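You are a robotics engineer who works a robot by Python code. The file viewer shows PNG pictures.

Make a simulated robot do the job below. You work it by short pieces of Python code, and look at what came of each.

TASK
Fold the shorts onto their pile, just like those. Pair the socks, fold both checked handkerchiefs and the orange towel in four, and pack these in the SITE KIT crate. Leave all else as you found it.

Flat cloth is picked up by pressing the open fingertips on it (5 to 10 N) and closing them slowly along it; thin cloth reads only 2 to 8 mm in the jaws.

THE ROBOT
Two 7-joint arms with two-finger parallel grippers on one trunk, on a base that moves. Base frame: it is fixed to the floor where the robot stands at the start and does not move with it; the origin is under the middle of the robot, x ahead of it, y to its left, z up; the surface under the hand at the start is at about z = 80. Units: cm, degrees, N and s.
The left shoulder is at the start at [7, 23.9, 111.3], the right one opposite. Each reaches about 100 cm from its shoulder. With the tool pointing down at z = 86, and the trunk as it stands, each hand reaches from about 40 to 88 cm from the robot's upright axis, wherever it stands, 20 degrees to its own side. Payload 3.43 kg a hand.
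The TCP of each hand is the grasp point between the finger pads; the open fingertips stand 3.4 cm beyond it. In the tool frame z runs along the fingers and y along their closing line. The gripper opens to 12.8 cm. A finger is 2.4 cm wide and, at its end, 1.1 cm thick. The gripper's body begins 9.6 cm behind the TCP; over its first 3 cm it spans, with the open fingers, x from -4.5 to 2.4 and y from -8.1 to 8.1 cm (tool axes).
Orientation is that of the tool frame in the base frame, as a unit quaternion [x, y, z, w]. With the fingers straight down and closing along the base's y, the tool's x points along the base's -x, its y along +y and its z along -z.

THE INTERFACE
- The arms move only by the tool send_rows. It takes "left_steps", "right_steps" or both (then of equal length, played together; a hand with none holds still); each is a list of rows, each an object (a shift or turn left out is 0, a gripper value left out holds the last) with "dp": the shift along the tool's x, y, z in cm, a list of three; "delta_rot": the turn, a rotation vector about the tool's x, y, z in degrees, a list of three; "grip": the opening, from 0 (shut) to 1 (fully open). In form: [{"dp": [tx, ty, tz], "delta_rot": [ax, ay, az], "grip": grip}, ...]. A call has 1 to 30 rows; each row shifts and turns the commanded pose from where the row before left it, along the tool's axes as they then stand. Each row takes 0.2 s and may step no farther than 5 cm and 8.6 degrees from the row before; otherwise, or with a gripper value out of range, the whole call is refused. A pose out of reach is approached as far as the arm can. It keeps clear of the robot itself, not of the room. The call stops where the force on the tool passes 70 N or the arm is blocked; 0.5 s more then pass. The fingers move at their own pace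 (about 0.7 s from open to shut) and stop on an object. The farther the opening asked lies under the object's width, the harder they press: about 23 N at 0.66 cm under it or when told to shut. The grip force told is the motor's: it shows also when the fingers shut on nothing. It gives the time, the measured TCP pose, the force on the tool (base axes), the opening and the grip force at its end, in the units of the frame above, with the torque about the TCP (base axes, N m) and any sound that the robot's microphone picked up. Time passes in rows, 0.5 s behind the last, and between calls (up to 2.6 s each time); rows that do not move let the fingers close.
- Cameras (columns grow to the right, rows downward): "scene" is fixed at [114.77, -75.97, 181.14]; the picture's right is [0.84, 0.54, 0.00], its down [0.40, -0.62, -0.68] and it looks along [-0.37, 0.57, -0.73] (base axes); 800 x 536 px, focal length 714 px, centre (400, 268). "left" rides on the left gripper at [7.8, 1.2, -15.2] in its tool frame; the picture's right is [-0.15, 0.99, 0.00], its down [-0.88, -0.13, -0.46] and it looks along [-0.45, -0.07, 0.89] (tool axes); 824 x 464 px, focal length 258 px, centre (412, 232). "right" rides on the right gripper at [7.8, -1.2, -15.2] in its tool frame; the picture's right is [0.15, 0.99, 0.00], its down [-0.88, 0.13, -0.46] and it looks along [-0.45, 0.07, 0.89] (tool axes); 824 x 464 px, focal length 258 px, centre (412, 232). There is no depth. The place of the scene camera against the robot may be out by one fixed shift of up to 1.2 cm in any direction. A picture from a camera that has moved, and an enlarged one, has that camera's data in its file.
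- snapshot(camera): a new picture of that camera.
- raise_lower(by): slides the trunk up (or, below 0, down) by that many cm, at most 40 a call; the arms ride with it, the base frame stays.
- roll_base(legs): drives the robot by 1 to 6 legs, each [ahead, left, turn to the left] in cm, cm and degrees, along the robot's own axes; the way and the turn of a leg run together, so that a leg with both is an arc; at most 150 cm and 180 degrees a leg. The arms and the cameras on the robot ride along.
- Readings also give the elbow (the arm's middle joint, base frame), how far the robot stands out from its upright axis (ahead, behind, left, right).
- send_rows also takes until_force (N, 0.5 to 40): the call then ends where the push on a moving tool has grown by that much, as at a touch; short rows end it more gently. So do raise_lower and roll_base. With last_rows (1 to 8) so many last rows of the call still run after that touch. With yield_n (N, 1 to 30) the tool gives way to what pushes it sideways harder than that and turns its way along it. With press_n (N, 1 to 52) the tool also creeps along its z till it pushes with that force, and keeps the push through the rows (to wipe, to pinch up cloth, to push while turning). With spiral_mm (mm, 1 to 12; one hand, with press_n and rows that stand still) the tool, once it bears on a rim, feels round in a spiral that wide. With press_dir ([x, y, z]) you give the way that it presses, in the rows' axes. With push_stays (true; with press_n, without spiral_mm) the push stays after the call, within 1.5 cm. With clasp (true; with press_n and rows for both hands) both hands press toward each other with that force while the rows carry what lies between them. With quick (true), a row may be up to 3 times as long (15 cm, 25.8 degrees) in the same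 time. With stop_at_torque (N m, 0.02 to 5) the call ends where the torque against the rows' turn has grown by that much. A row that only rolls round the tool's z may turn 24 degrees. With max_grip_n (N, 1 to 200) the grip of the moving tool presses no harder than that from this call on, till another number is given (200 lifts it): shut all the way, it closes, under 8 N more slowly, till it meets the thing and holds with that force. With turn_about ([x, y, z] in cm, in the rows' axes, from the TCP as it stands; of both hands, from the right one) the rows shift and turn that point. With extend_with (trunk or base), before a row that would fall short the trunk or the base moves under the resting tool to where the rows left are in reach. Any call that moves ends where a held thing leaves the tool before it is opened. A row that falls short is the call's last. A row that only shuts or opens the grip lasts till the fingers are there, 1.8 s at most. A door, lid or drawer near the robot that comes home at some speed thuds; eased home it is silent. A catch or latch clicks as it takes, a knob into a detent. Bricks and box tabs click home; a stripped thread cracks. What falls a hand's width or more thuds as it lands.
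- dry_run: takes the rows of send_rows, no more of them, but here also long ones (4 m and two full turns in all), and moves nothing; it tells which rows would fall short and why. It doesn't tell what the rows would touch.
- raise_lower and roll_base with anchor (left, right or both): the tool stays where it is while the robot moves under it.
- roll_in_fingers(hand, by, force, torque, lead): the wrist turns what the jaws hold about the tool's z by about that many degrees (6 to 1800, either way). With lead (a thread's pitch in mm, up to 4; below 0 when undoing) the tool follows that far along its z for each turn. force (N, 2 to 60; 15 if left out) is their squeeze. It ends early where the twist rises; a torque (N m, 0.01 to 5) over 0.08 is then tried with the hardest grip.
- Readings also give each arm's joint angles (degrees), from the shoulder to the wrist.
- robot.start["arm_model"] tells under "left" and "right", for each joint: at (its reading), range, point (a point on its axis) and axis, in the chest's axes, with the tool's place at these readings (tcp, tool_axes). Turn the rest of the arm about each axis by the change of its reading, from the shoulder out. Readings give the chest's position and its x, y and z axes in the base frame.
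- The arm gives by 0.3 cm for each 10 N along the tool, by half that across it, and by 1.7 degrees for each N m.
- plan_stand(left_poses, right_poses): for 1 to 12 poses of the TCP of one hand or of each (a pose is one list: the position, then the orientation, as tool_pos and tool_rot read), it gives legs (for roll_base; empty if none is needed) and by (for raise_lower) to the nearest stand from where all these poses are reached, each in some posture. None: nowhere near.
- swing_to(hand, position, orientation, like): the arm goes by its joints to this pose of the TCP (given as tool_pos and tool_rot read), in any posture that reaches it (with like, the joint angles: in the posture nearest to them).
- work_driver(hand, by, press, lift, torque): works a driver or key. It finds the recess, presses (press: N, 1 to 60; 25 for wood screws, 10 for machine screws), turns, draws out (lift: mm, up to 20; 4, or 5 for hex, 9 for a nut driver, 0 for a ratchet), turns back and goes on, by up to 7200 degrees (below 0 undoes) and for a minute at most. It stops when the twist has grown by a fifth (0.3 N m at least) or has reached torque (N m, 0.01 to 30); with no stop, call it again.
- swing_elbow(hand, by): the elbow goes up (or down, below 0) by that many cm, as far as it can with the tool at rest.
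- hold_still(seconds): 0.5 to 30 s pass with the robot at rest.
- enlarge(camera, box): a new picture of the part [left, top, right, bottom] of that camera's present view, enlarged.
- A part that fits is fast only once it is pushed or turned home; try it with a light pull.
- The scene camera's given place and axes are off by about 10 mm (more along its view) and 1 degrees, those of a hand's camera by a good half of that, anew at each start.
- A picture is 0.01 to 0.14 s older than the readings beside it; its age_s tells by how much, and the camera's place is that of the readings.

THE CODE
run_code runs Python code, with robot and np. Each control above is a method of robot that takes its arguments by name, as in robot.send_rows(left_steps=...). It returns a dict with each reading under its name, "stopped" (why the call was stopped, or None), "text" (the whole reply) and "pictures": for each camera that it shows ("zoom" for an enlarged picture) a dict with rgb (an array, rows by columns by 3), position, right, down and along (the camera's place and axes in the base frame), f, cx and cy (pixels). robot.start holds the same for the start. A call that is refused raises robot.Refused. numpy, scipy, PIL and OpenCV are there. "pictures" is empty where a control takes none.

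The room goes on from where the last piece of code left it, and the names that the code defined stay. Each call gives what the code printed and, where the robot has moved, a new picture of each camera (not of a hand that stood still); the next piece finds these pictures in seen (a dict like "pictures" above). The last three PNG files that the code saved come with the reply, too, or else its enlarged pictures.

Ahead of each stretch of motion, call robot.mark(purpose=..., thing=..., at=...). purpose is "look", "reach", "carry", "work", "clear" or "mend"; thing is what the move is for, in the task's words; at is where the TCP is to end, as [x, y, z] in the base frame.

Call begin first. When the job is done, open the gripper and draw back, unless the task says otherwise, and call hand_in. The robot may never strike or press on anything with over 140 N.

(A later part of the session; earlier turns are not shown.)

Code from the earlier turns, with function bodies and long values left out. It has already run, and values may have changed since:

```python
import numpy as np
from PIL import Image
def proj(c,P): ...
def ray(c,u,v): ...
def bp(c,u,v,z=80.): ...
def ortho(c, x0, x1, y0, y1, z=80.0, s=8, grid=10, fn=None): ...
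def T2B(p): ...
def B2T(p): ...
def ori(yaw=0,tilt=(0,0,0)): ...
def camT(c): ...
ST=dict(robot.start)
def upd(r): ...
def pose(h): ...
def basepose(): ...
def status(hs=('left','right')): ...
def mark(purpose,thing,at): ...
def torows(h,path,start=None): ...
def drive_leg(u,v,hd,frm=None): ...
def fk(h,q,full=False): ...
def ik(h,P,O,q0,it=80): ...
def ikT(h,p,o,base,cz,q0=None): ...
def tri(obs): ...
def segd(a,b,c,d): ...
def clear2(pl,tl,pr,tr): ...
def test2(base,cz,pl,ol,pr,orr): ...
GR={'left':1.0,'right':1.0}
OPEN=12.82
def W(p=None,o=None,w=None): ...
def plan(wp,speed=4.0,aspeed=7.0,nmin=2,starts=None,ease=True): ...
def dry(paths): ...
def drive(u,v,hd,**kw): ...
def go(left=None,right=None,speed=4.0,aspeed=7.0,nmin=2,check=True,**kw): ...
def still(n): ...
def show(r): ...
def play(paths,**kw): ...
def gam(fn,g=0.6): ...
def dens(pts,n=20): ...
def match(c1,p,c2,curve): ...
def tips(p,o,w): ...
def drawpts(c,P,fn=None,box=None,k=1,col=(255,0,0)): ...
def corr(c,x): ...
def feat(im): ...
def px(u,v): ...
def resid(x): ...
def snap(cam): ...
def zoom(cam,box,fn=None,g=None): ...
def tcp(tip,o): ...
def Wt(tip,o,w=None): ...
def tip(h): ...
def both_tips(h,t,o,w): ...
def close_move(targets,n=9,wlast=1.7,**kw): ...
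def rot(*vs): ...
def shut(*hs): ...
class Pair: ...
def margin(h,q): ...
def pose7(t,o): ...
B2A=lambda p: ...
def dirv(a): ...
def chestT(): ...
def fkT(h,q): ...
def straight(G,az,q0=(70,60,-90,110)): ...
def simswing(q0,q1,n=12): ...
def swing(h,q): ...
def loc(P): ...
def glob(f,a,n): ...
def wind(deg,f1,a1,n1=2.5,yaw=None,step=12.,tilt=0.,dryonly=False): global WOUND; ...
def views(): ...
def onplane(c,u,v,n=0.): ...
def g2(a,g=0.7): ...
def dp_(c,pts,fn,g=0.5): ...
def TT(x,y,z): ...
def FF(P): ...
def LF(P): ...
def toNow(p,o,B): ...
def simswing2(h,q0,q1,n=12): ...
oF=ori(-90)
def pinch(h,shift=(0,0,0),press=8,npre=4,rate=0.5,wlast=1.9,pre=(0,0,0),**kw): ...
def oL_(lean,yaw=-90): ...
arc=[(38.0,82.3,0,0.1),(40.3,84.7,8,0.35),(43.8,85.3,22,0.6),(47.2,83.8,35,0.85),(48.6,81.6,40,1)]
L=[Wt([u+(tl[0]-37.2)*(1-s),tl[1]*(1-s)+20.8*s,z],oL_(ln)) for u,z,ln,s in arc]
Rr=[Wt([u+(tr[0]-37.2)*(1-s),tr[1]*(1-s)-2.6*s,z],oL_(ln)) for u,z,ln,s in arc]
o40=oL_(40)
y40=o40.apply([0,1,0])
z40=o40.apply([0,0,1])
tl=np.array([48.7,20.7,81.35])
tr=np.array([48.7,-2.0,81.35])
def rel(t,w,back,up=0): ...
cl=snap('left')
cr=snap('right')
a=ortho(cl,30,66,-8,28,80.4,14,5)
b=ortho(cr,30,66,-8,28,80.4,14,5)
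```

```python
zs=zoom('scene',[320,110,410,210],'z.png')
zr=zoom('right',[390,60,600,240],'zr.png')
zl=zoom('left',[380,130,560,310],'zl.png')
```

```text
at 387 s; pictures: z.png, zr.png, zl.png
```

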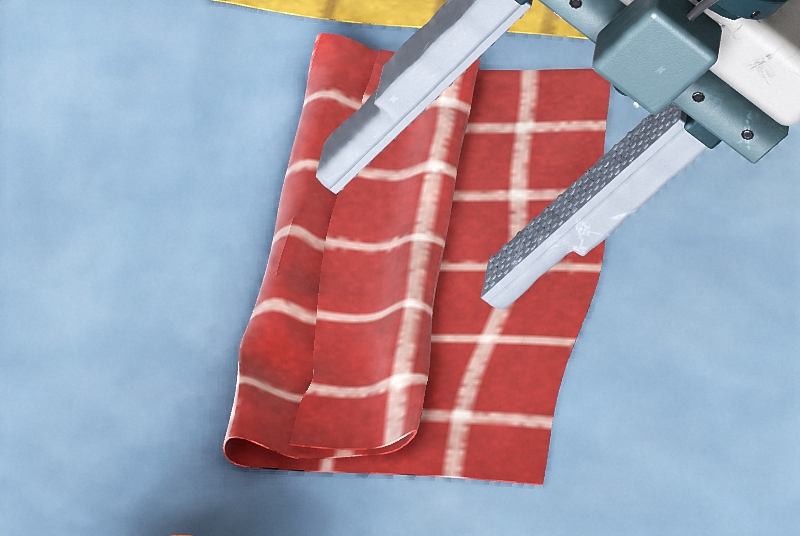

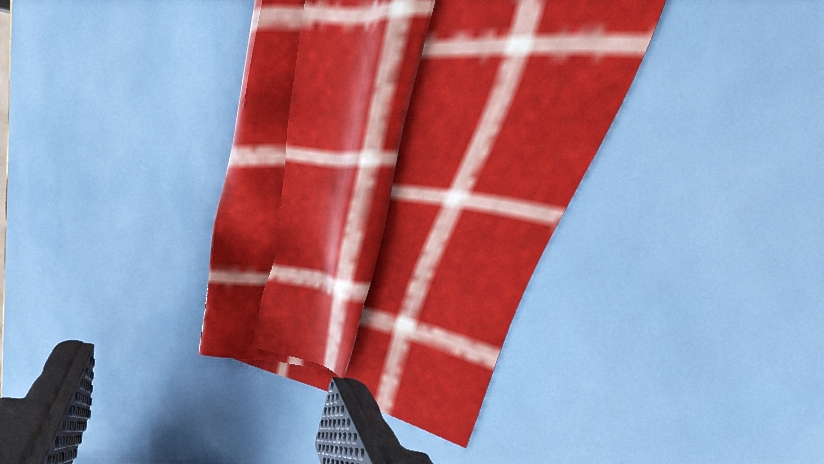

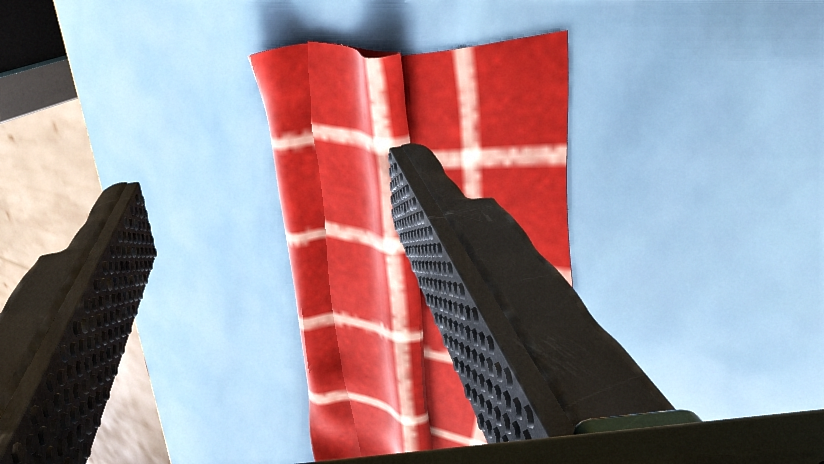

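```python
for nm,obs in [('loop1',[(zs,400,381),(zr,342,290)]),('loop2',[(zs,415,304),(zr,370,158)]),('loop3',[(zs,424,238),(zr,398,8),(zl,397,335)]),('loop4',[(zs,436,166),(zl,390,244)]),('loop5',[(zs,447,102),(zl,383,144)]),
  ('edge1',[(zs,311,388),(zr,272,272)]),('edge2',[(zs,318,316),(zr,286,154)]),('edge3',[(zs,326,242),(zr,304,12),(zl,334,318)]),
  ('cornerR',[(zs,289,445),(zr,255,348)]),('cornerL',[(zs,380,50),(zl,308,42)]),('flat1',[(zs,463,416),(zr,404,324)]),('flat2',[(zs,491,340),(zr,456,200)]),('flat5',[(zs,525,128),(zl,470,157)])]:
    print(nm,tri(obs))
```

```text
loop1 (array([ 5.076e+01, -3.000e-02,  8.106e+01]), [0.17, 0.17])
loop2 (array([50.6 ,  4.92, 81.09]), [0.14, 0.14])
loop3 (array([50.2 ,  9.67, 80.87]), [0.08, 0.09, 0.01])
loop4 (array([50.02, 14.57, 80.96]), [0.11, 0.11])
loop5 (array([49.87, 19.21, 80.93]), [0.18, 0.18])
edge1 (array([47.05, -0.35, 80.59]), [0.14, 0.14])
edge2 (array([46.52,  4.42, 80.46]), [0.13, 0.13])
edge3 (array([46.12,  9.32, 80.51]), [0.21, 0.14, 0.11])
cornerR (array([46.84, -3.97, 80.56]), [0.22, 0.22])
cornerL (array([46.18, 23.29, 80.51]), [0.18, 0.18])
flat1 (array([53.4 , -0.79, 80.15]), [0.1, 0.1])
flat2 (array([53.91,  4.08, 80.19]), [0.13, 0.13])
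flat5 (array([53.4 , 18.75, 80.2 ]), [0.14, 0.14])
at 387 s; pictures: none, as the robot has not moved
```

```python
mark('mend','red checked handkerchief',[55,18,84])
go(left=[Wt([48.5,18.5,85],oL_(15),2.5),Wt([47.3,18,82],oF,0.3),Wt([47.3,18,80.62],oF,0.3)],
   right=[Wt([48.8,-0.5,85],oL_(15),2.5),Wt([48.0,0,82],oF,0.3),Wt([48.0,0,80.66],oF,0.3)],speed=2.0,aspeed=6)
status()
go(left=[Wt([51.3,18,80.6],oF)],right=[Wt([52.0,0,80.62],oF)],speed=0.7)
status()
zs=zoom('scene',[290,100,420,210],'z.png')
zr=zoom('right',[330,60,600,280],'zr.png')
zl=zoom('left',[320,110,560,310],'zl.png')
```

```text
left p [47.22 18.04 84.03] z [ 0.  0. -1.] y [1. 0. 0.] open 0.32 gf 0.0 F [-0.9 -3.1 -1.3] q [75.6, 23.3, -101.3, 103.9, 72.3, -77.1, 3.7] elb [ 46.  51. 116.]
right p [4.799e+01 3.000e-02 8.407e+01] z [-0.  0. -1.] y [ 1.   -0.01 -0.  ] open 0.32 gf 0.0 F [-0.4  0.1  1.1] q [80.0, 28.5, -106.1, 100.3, -103.1, 71.2, -24.1] elb [ 31. -27. 119.]
base [-6.5 21.2 -9.7] chest z 127.05 t 390.1 stopped None
left p [51.35 17.95 84.01] z [-0.  0. -1.] y [ 1. -0. -0.] open 0.32 gf 0.1 F [-1.6 -2.5 -1.3] q [75.9, 22.6, -100.1, 96.5, 74.8, -76.4, -3.4] elb [ 46.  50. 117.]
right p [5.201e+01 8.000e-02 8.405e+01] z [ 0. -0. -1.] y [1. 0. 0.] open 0.32 gf 0.2 F [-0.5  0.3  0.3] q [80.0, 25.5, -105.0, 92.1, -100.8, 71.3, -30.1] elb [ 33. -26. 119.]
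base [-6.5 21.2 -9.7] chest z 127.05 t 392.1 stopped None
at 392 s; pictures: scene, right, left, z.png, zr.png, zl.png
```

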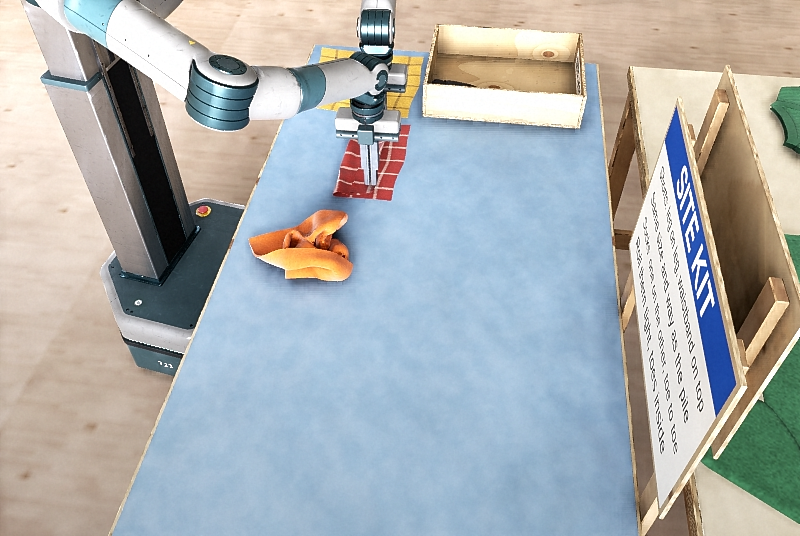

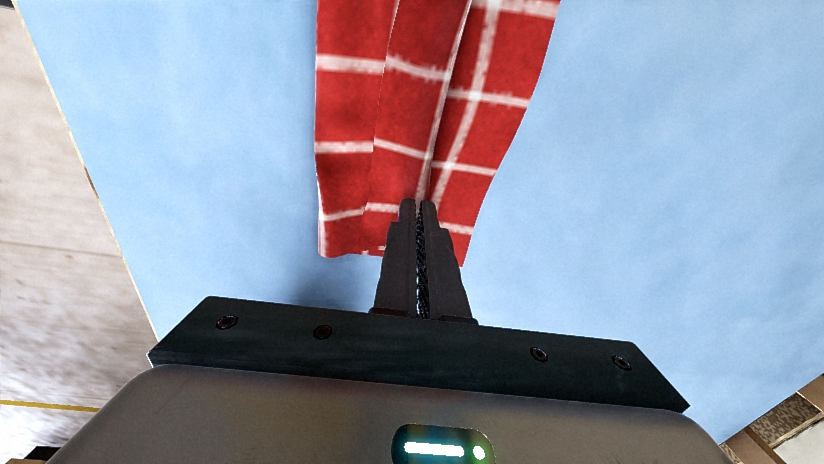

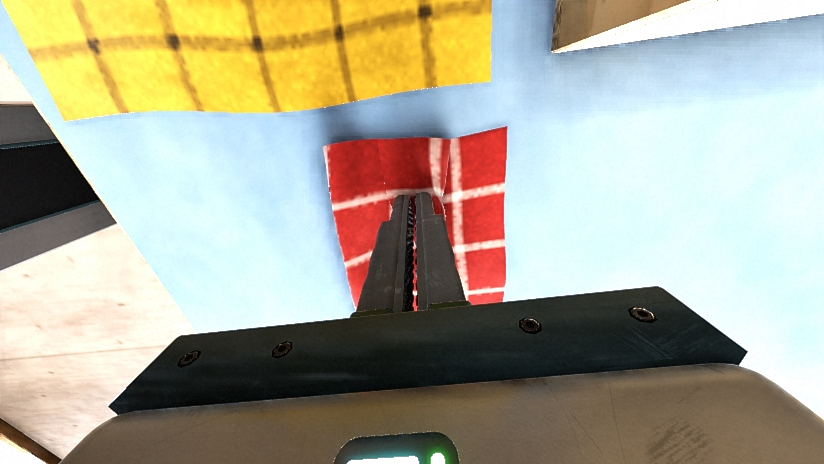

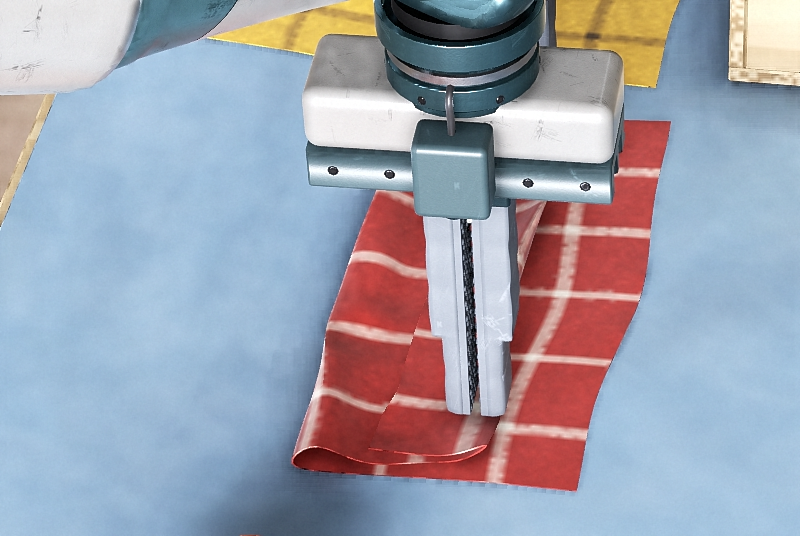

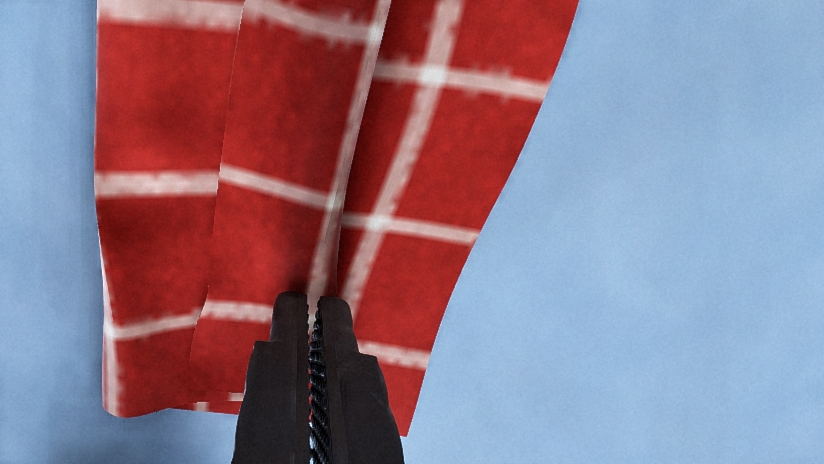

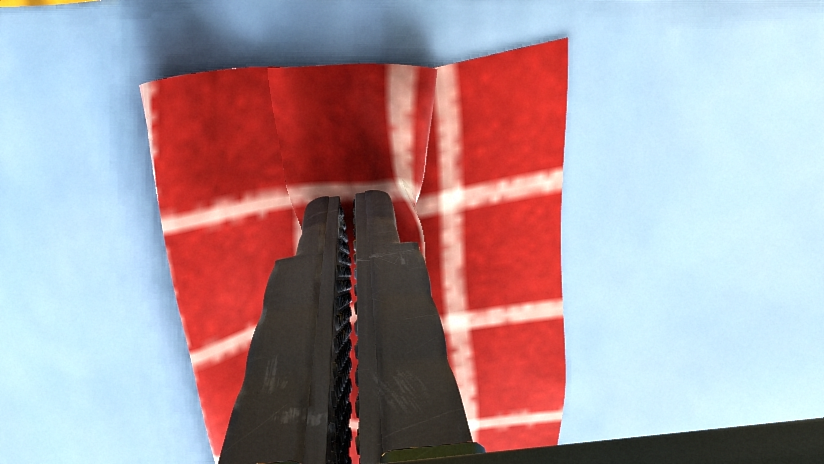

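```python
cl=snap('left'); cr=snap('right'); cs=snap('scene')
a=ortho(cl,38,64,-8,28,80.5,16,2); b=ortho(cr,38,64,-8,28,80.5,16,2); c=ortho(zs,38,64,-8,28,80.5,16,2)
Image.fromarray(np.vstack([np.hstack([a,b]),np.hstack([c,c*0])])).save('o.png')
```

```text
at 392 s; pictures: o.png
```

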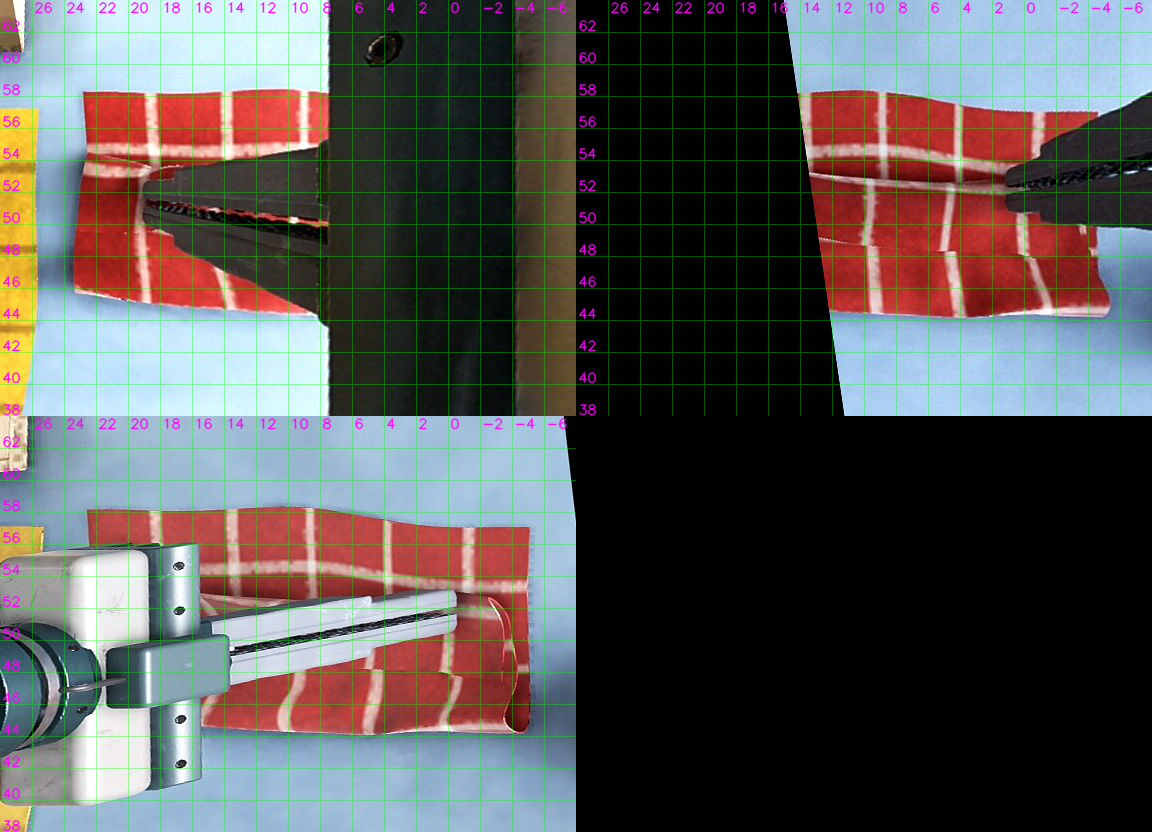

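```python
mark('mend','red checked handkerchief',[46.5,20,84])
go(left=[Wt([49.3,18,80.58],oF)],right=[Wt([50.2,0,80.6],oF)],speed=0.7)
go(left=[Wt([49.0,18.3,82.0],oF),Wt([46.8,20.3,82.3],oF)],right=[Wt([49.9,-0.2,82.0],oF),Wt([45.8,-1.6,82.3],oF)],speed=1.3)
status()
zs=zoom('scene',[290,100,420,210])
cl=snap('left'); cr=snap('right'); cs=snap('scene')
a=ortho(cl,38,64,-8,28,80.5,16,2); b=ortho(cr,38,64,-8,28,80.5,16,2); c=ortho(zs,38,64,-8,28,80.5,16,2)
Image.fromarray(np.vstack([np.hstack([a,b]),np.hstack([c,c*0])])).save('o.png')
```

```text
left p [46.81 20.26 85.68] z [-0.  0. -1.] y [ 1. -0. -0.] open 0.32 gf 0.0 F [-0.9 -2.8 -1.7] q [76.7, 26.5, -100.9, 107.8, 73.1, -78.0, 3.9] elb [ 45.  53. 118.]
right p [45.81 -1.62 85.7 ] z [ 0. -0. -1.] y [1. 0. 0.] open 0.32 gf 0.0 F [-0.5  0.4  0.4] q [80.9, 32.2, -105.7, 106.1, -104.1, 72.7, -22.6] elb [ 30. -30. 120.]
base [-6.5 21.2 -9.7] chest z 127.16 t 395.3 stopped None
at 395 s; pictures: scene, right, left, o.png
```

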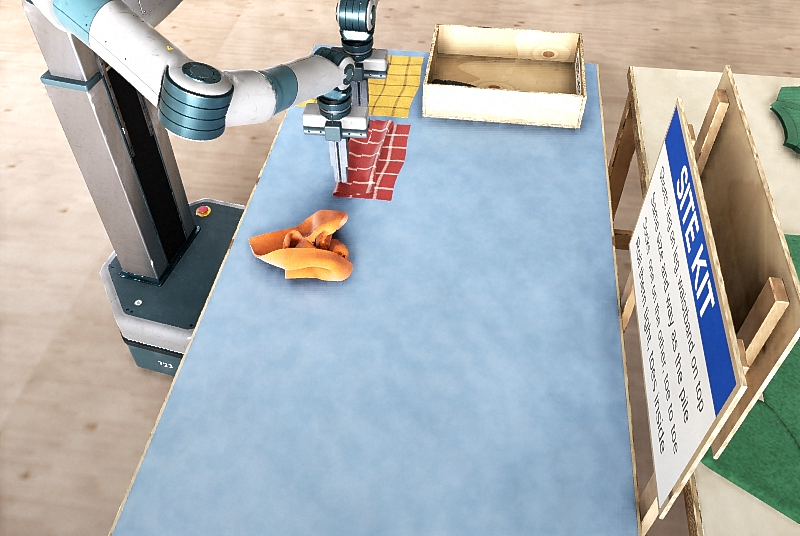

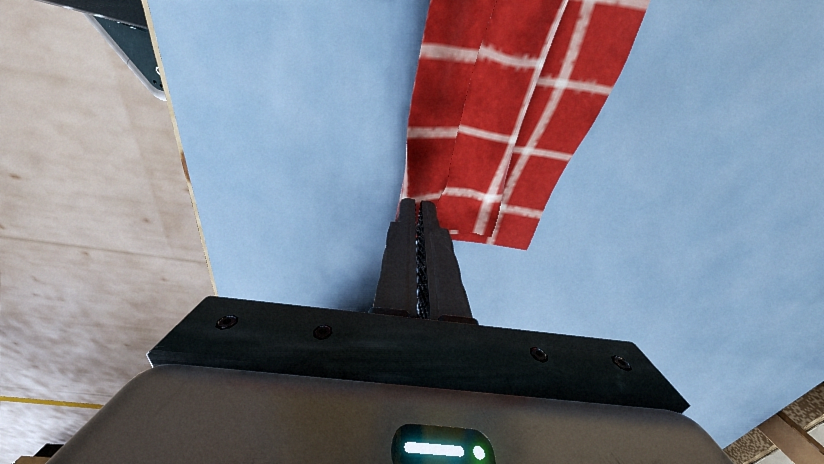

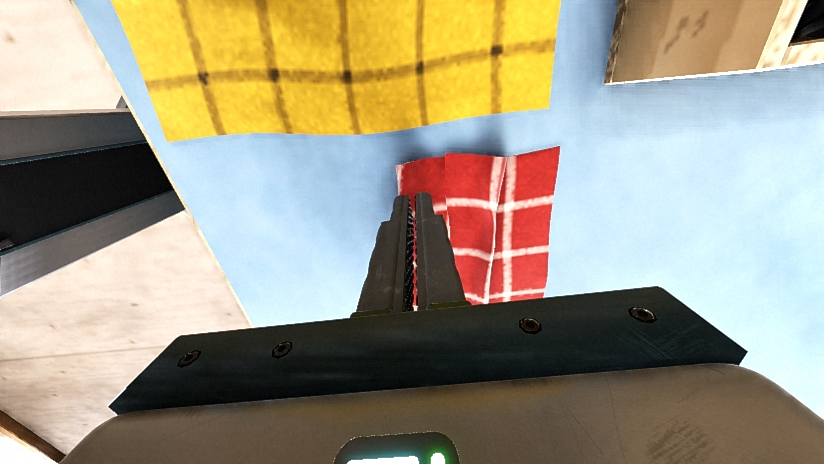

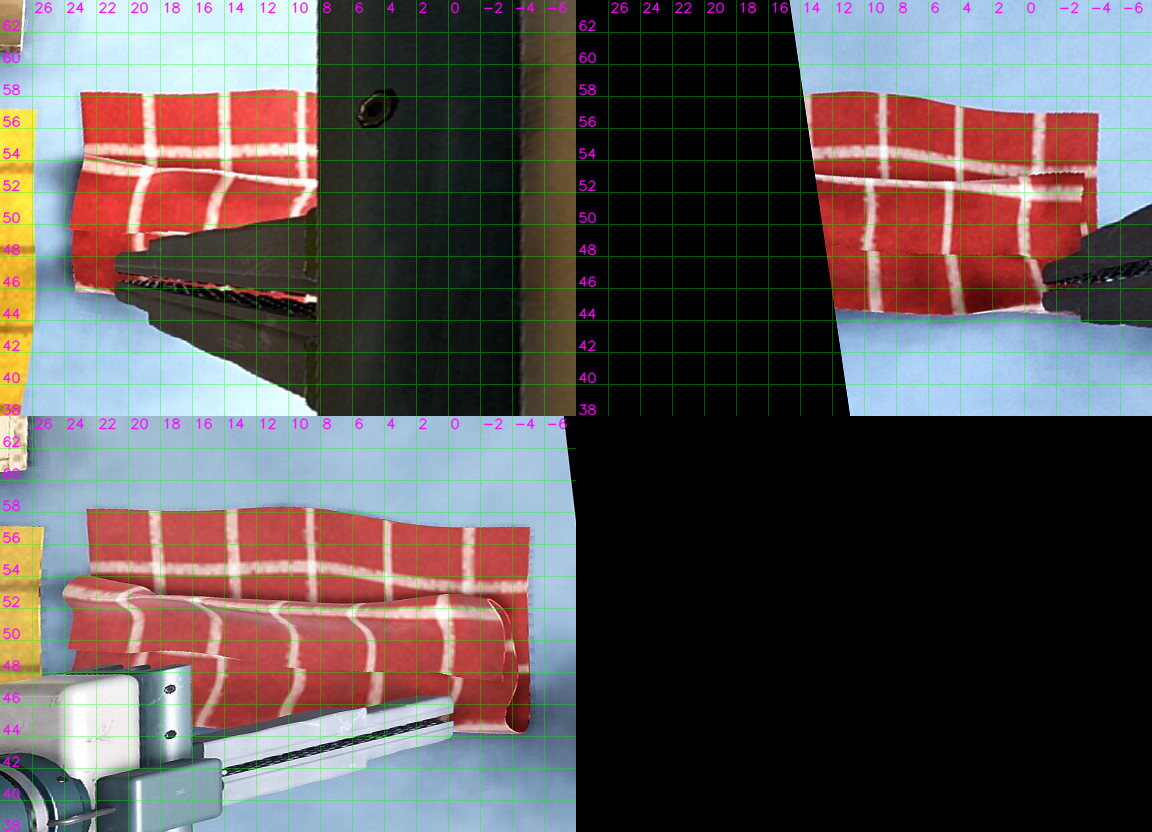

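```python
oF2=oL_(-0.4)
F0={h:np.array(ST[h+'_wrist_force']) for h in GR}
go(left=[Wt([47.6,20.5,81.3],oF2),Wt([47.7,20.5,80.17],oF2)],right=[Wt([46.2,-1.1,81.3],oF2),Wt([46.3,-1.1,80.17],oF2)],speed=0.7)
status()
print([ (np.array(ST[h+'_wrist_force'])-F0[h]).round(1) for h in GR], tip('left').round(2), tip('right').round(2))
zr=zoom('right',[330,100,570,280],'zr.png')
zl=zoom('left',[330,110,570,290],'zl.png')
```

```text
left p [47.65 20.53 83.78] z [ 0.   -0.01 -1.  ] y [ 1. -0.  0.] open 0.32 gf 0.0 F [-1.1 -3.   2.2] q [75.1, 26.7, -101.4, 105.6, 71.3, -76.3, 2.2] elb [ 45.  53. 116.]
right p [46.21 -1.14 83.58] z [ 0.  0. -1.] y [ 1. -0.  0.] open 0.32 gf 0.0 F [0.2 0.8 1.4] q [78.9, 31.1, -106.0, 103.6, -105.5, 71.1, -23.0] elb [ 30. -29. 119.]
base [-6.5 21.2 -9.7] chest z 127.17 t 396.7 stopped None
[array([-0.1, -0.3,  3.9]), array([0.5, 0.6, 1. ])] [47.67 20.51 80.38] [46.22 -1.12 80.18]
at 397 s; pictures: scene, right, left, zr.png, zl.png
```

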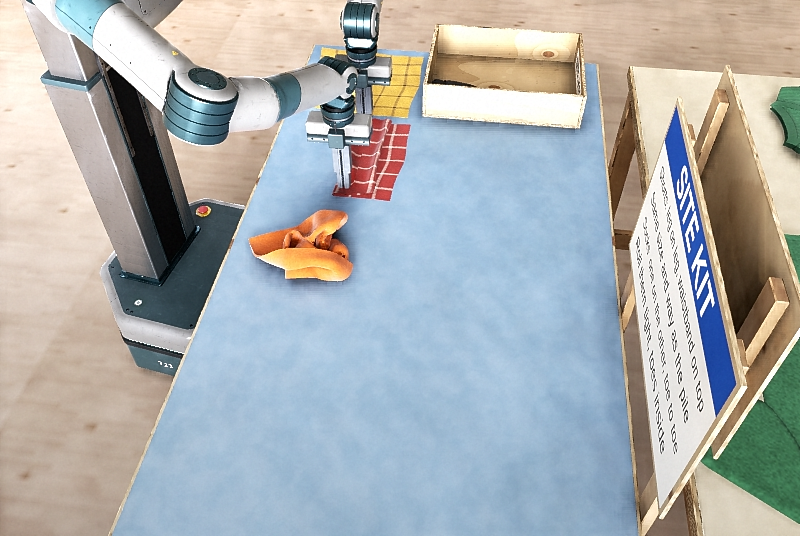

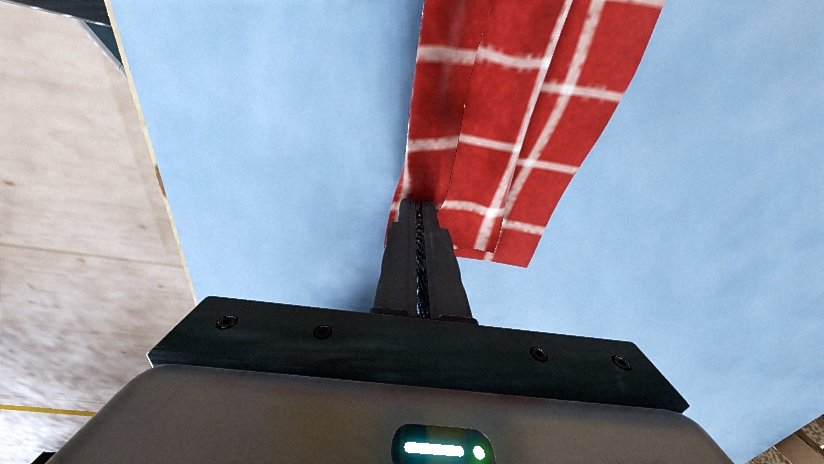

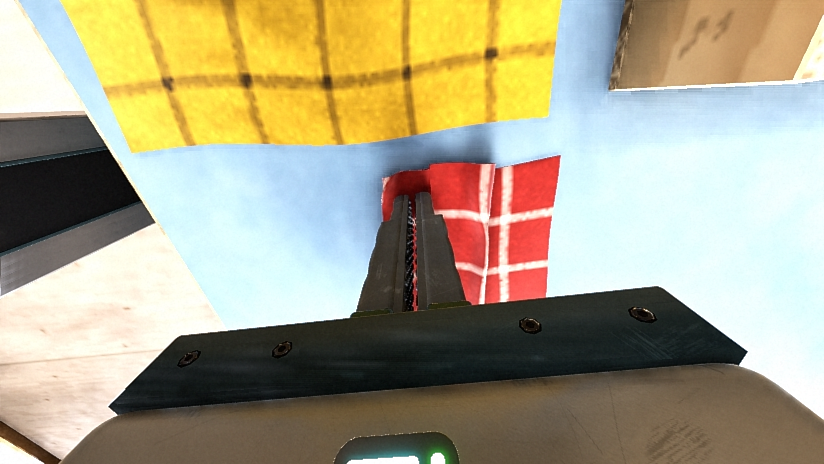

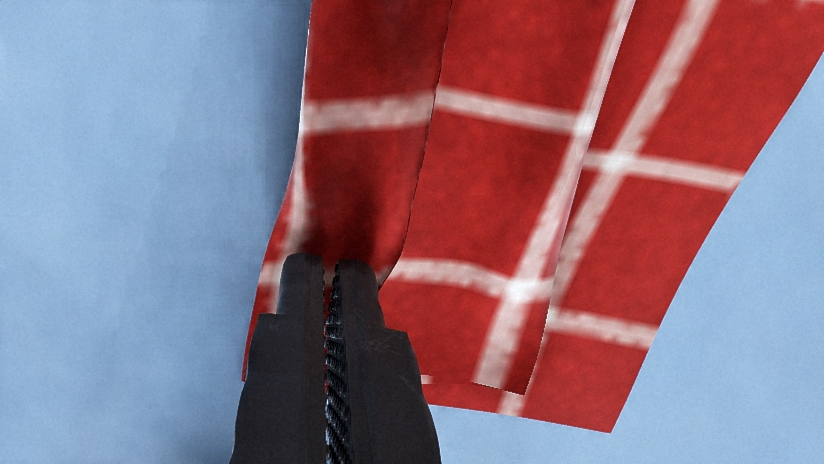

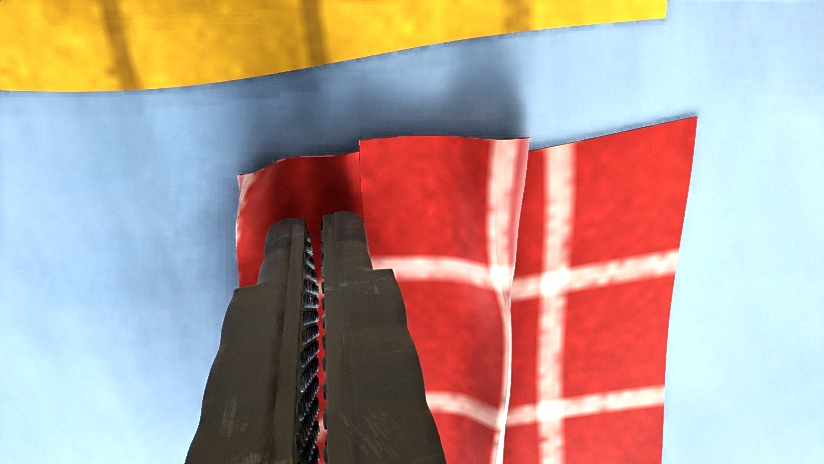

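```python
def spread(hs,w1,n,dirn=(1,0,0),dz={}):
    args={}
    for h in hs:
        w0=GR[h]*OPEN; o=pose(h)[1]; d=o.inv().apply(np.asarray(dirn,float)*(w1-w0)/2/n); rows=[{'dp':[float(a) for a in d+o.inv().apply([0,0,dz.get(h,0)])]}]
        for i in range(n): rows.append({'dp':[float(a) for a in (d if i<n-1 else d*0)],'grip':float((w0+(w1-w0)*(i+1)/n)/OPEN)})
        args[h+'_steps']=rows; GR[h]=w1/OPEN
    r=upd(robot.send_rows(**args)); show(r); return r
spread(['left','right'],6.0,10,dz={'right':-0.07})
status()
print([ (np.array(ST[h+'_wrist_force'])-F0[h]).round(1) for h in GR])
zs=zoom('scene',[290,100,420,210],'z.png')
zr=zoom('right',[330,60,570,280],'zr.png')
zl=zoom('left',[330,110,570,290],'zl.png')
```

```text
left p [50.42 20.53 83.67] z [ 0.01 -0.   -1.  ] y [1.   0.   0.01] open 6.01 gf 0.1 F [-2.6 -3.4  0.1] q [75.9, 26.1, -101.4, 100.7, 73.2, -75.2, -2.1] elb [ 45.  53. 117.]
right p [49.04 -1.11 83.53] z [ 0.    0.01 -1.  ] y [ 1. -0.  0.] open 5.94 gf 0.1 F [-1.7  0.4  2.5] q [78.9, 29.1, -105.0, 97.9, -103.1, 70.9, -27.3] elb [ 31. -28. 119.]
base [-6.5 21.2 -9.7] chest z 127.16 t 399.1 stopped None
[array([-1.3, -1.3,  1.8]), array([-1.1, -0.5,  2.1])]
at 399 s; pictures: scene, right, left, z.png, zr.png, zl.png
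```

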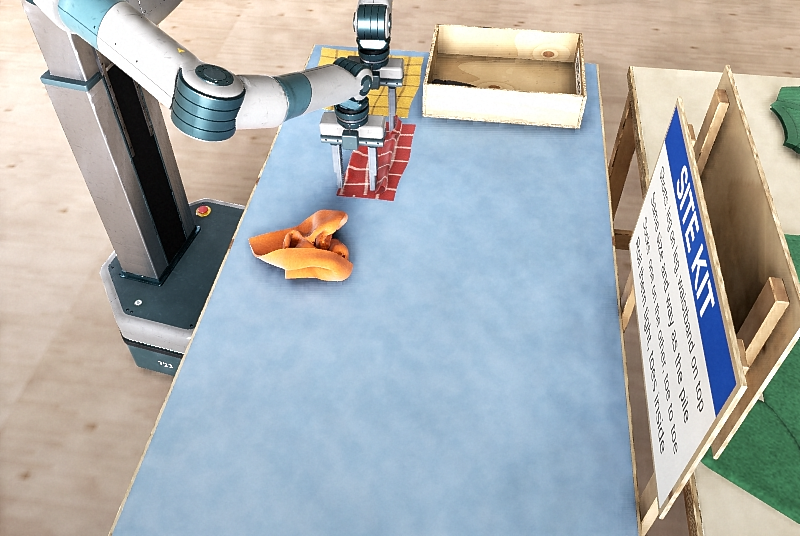

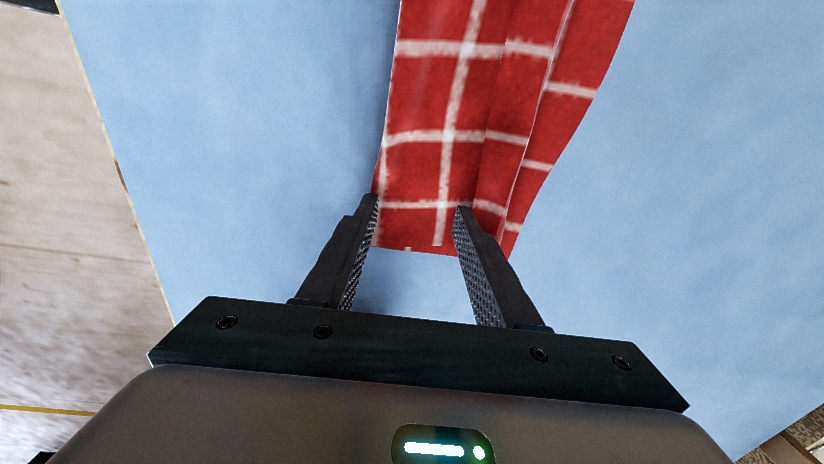

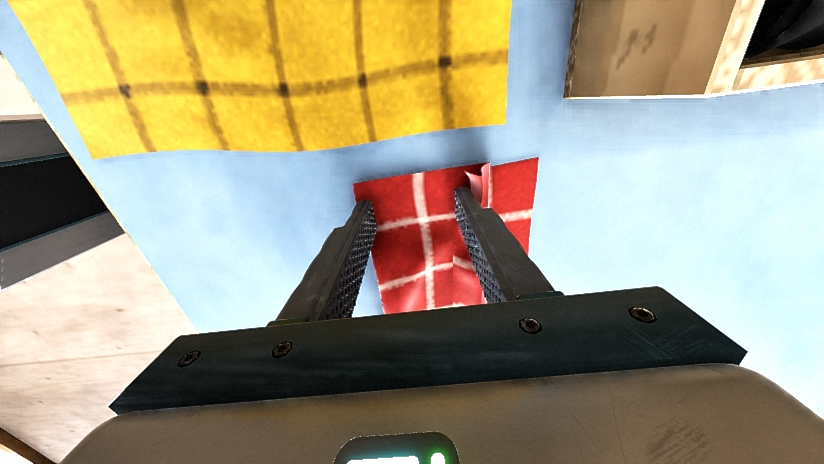

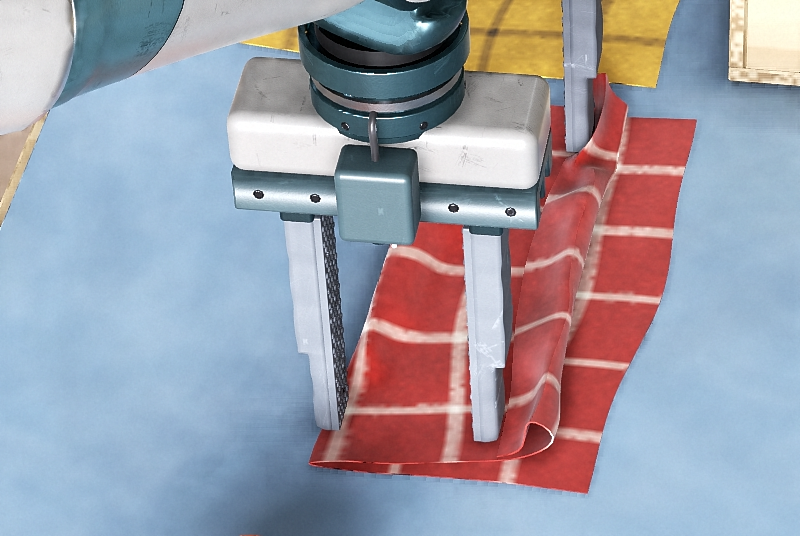

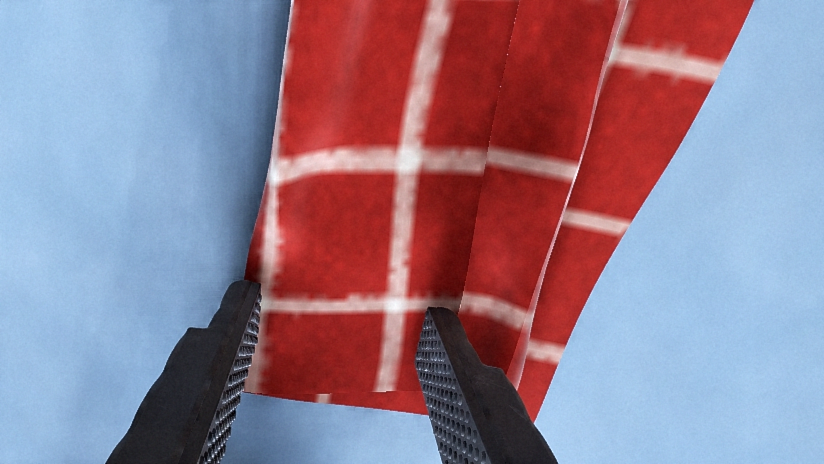

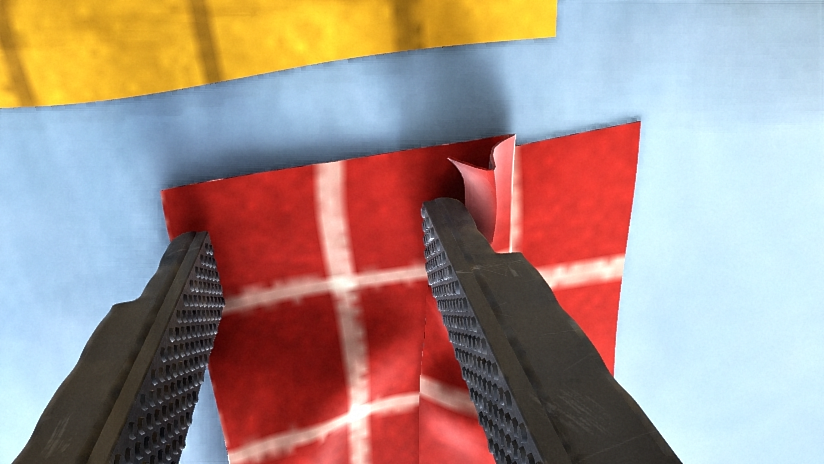

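```python
def spread(hs,w1,n,dirn=(1,0,0),dz={},tilt=0):
    args={}; dirn=np.asarray(dirn,float)
    for h in hs:
        w0=GR[h]*OPEN; o=pose(h)[1]; d=o.inv().apply(dirn*(w1-w0)/2/n); rows=[{'dp':[float(a) for a in d+o.inv().apply([0,0,dz.get(h,0)])],'delta_rot':[float(a) for a in o.inv().apply(np.cross(dirn,[0,0,1])*tilt)]}]
        for i in range(n): rows.append({'dp':[float(a) for a in (d if i<n-1 else d*0)],'grip':float((w0+(w1-w0)*(i+1)/n)/OPEN)})
        args[h+'_steps']=rows; GR[h]=w1/OPEN
    r=upd(robot.send_rows(**args)); show(r); return r
spread(['left','right'],12.6,11,tilt=0.5)
status()
print([ (np.array(ST[h+'_wrist_force'])-F0[h]).round(1) for h in GR])
zs=zoom('scene',[290,100,430,210],'z.png')
cl=snap('left'); cr=snap('right')
a=ortho(cl,40,66,-8,28,80.4,16,2); b=ortho(cr,40,66,-8,28,80.4,16,2)
Image.fromarray(np.hstack([a,b])).save('o.png')
```

```text
left p [53.79 20.54 83.7 ] z [ 0.01 -0.01 -1.  ] y [1.   0.   0.01] open 12.56 gf 0.1 F [-1.4 -2.7 -1.7] q [76.2, 25.3, -100.5, 95.0, 74.6, -74.6, -7.3] elb [ 46.  52. 117.]
right p [52.4  -1.1  83.58] z [ 0.01  0.01 -1.  ] y [ 1.   -0.01  0.01] open 12.56 gf 0.1 F [-0.9  0.5  0.7] q [79.4, 26.7, -104.8, 91.4, -101.1, 70.2, -31.5] elb [ 32. -26. 119.]
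base [-6.5 21.2 -9.7] chest z 127.19 t 402.0 stopped None
[array([-0.5, -0.1,  0. ]), array([-0.4, -0.1,  0.3])]
at 402 s; pictures: scene, right, left, z.png, o.png
```

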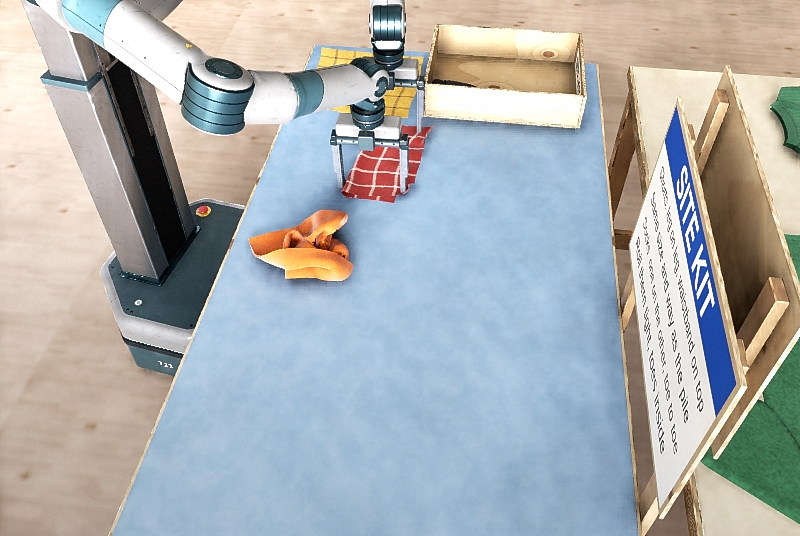

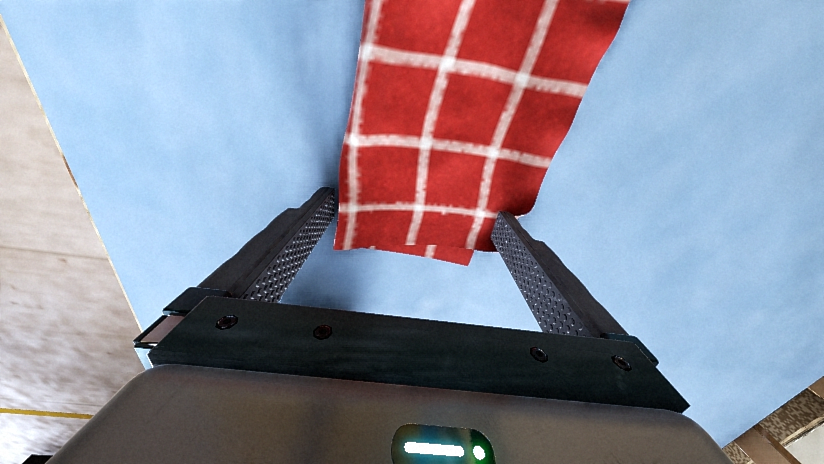

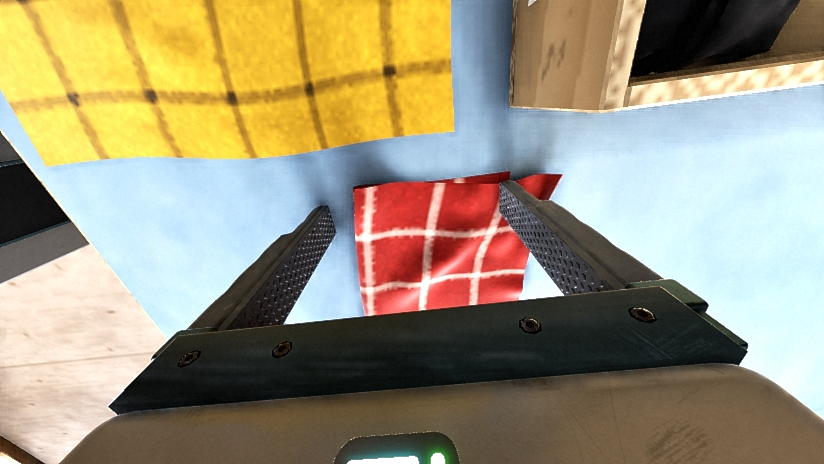

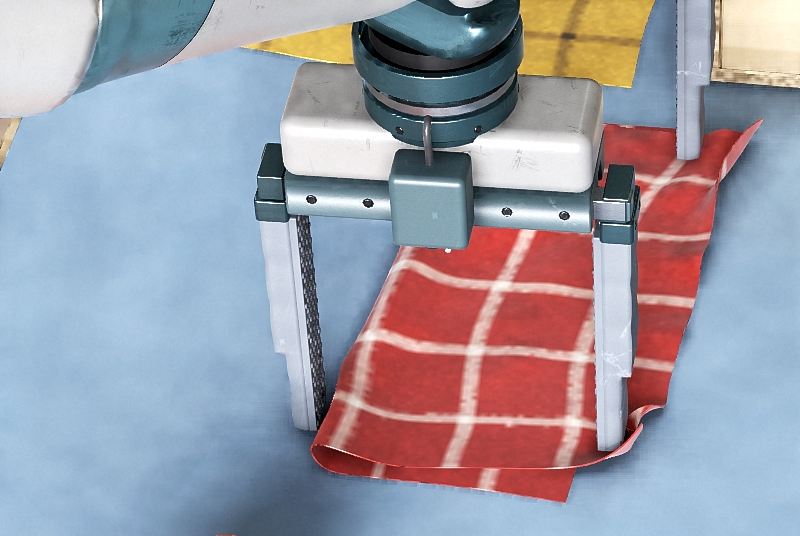

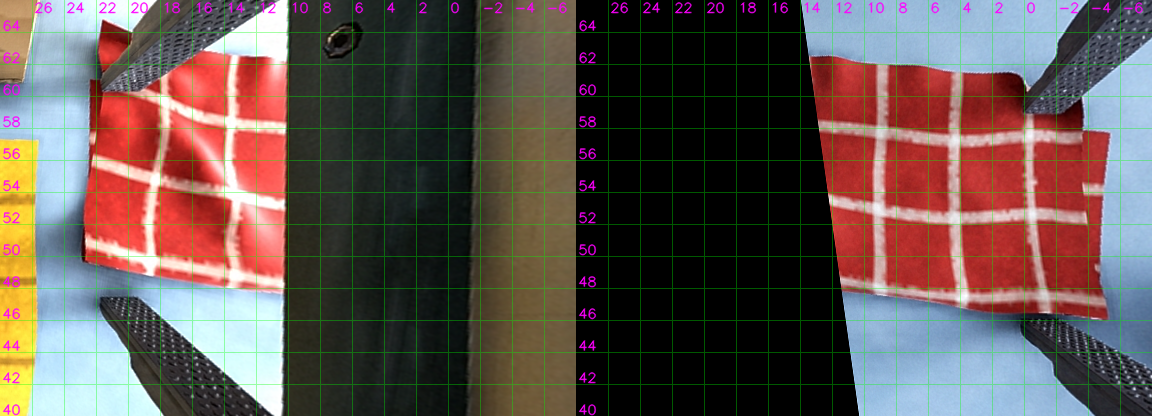

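```python
def ff(uface,v,z,w,o=oF): return Wt([uface-w/2,v,z],o,w)   # front finger's pad face at uface
mark('mend','red checked handkerchief',[44,20,84])
oF3=oL_(3)
def ff(uface,v,z,w,o=oF3): return Wt(np.array([uface,v,z])-o.apply([0,1,0])*w/2,o,w)
go(left=[ff(59.6,20.4,80.75,12.3),ff(55,19.5,80.6,9),ff(52.0,19,80.5,6)],right=[ff(58.2,-1.0,80.65,12.3),ff(53,-0.3,80.5,9),ff(49.2,0,80.42,6)],speed=1.3)
go(left=[ff(48.6,19,80.5,6)],right=[ff(45.8,0,80.42,6)],speed=0.6)
status()
zs=zoom('scene',[290,100,430,210],'z.png')
cl=snap('left'); cr=snap('right')
a=ortho(cl,40,66,-8,28,80.4,16,2); b=ortho(cr,40,66,-8,28,80.4,16,2)
Image.fromarray(np.hstack([a,b])).save('o.png')
```

```text
left p [45.79 18.99 84.1 ] z [-0.05 -0.   -1.  ] y [ 1.    0.   -0.05] open 5.94 gf 0.1 F [-1.4 -2.9 -1.8] q [75.4, 24.6, -101.4, 105.4, 74.6, -76.8, 3.4] elb [ 45.  52. 116.]
right p [4.303e+01 4.000e-02 8.395e+01] z [-0.05 -0.   -1.  ] y [ 1.    0.   -0.05] open 5.98 gf 0.0 F [-0.4  0.3  0.3] q [79.6, 30.6, -107.3, 107.4, -103.4, 72.6, -19.8] elb [ 30. -29. 119.]
base [-6.5 21.2 -9.7] chest z 127.13 t 406.1 stopped None
at 406 s; pictures: scene, right, left, z.png, o.png
```

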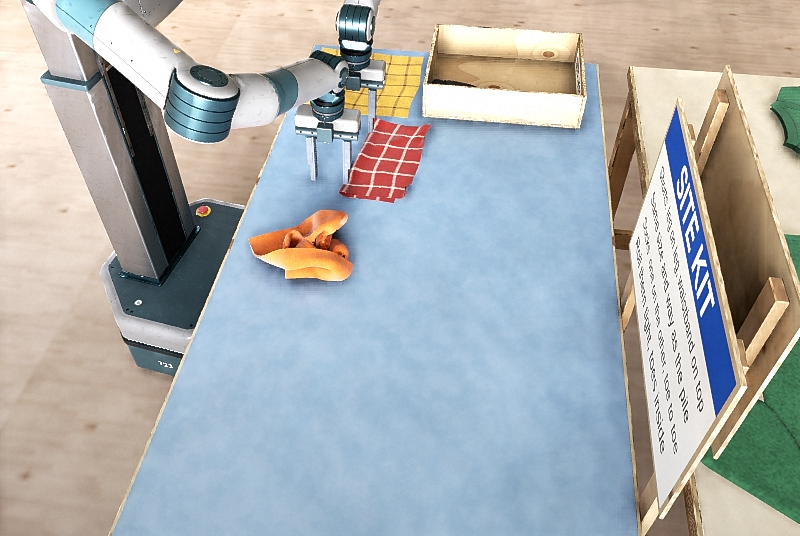

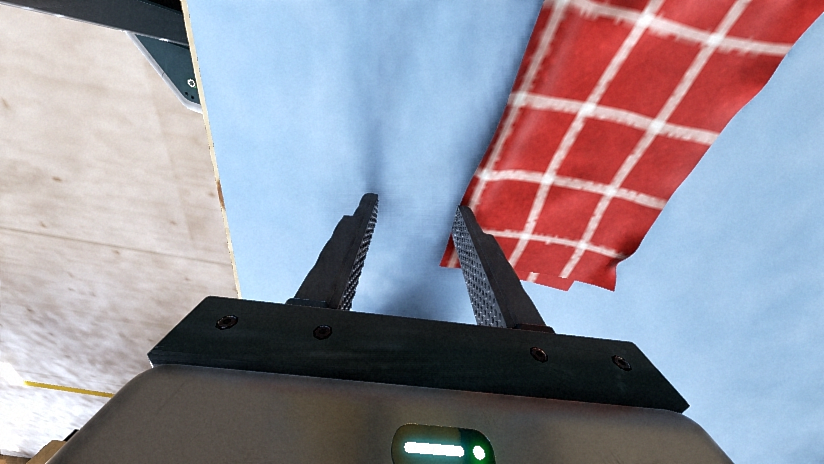

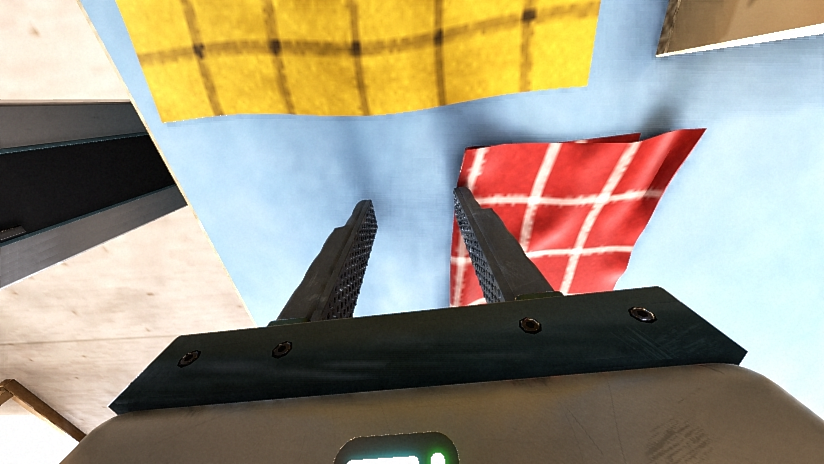

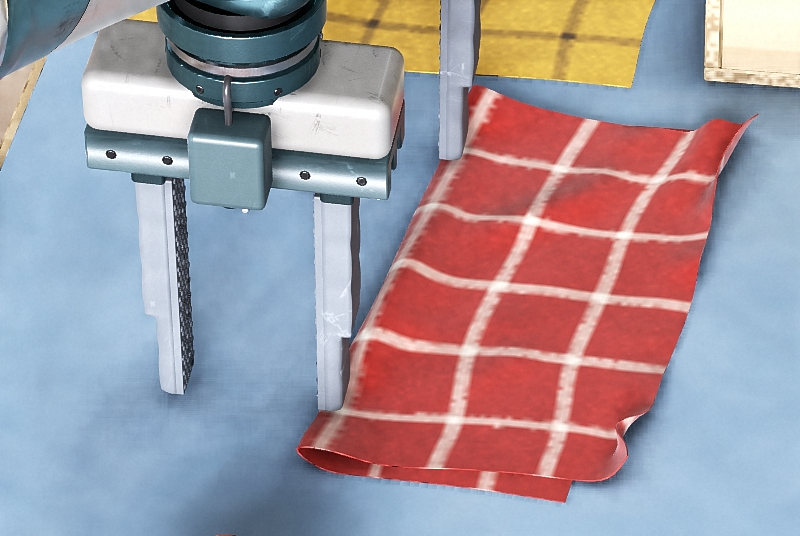

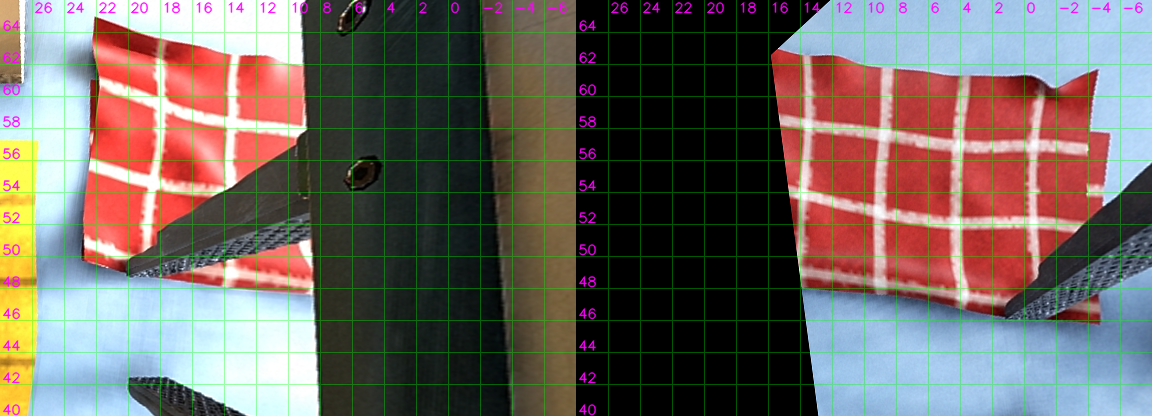

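```python
zs=zoom('scene',[370,110,445,215],'z.png')
zr=zoom('right',[520,120,760,310],'zr.png')
zl=zoom('left',[560,100,740,260],'zl.png')
```

```text
at 406 s; pictures: z.png, zr.png, zl.png
```

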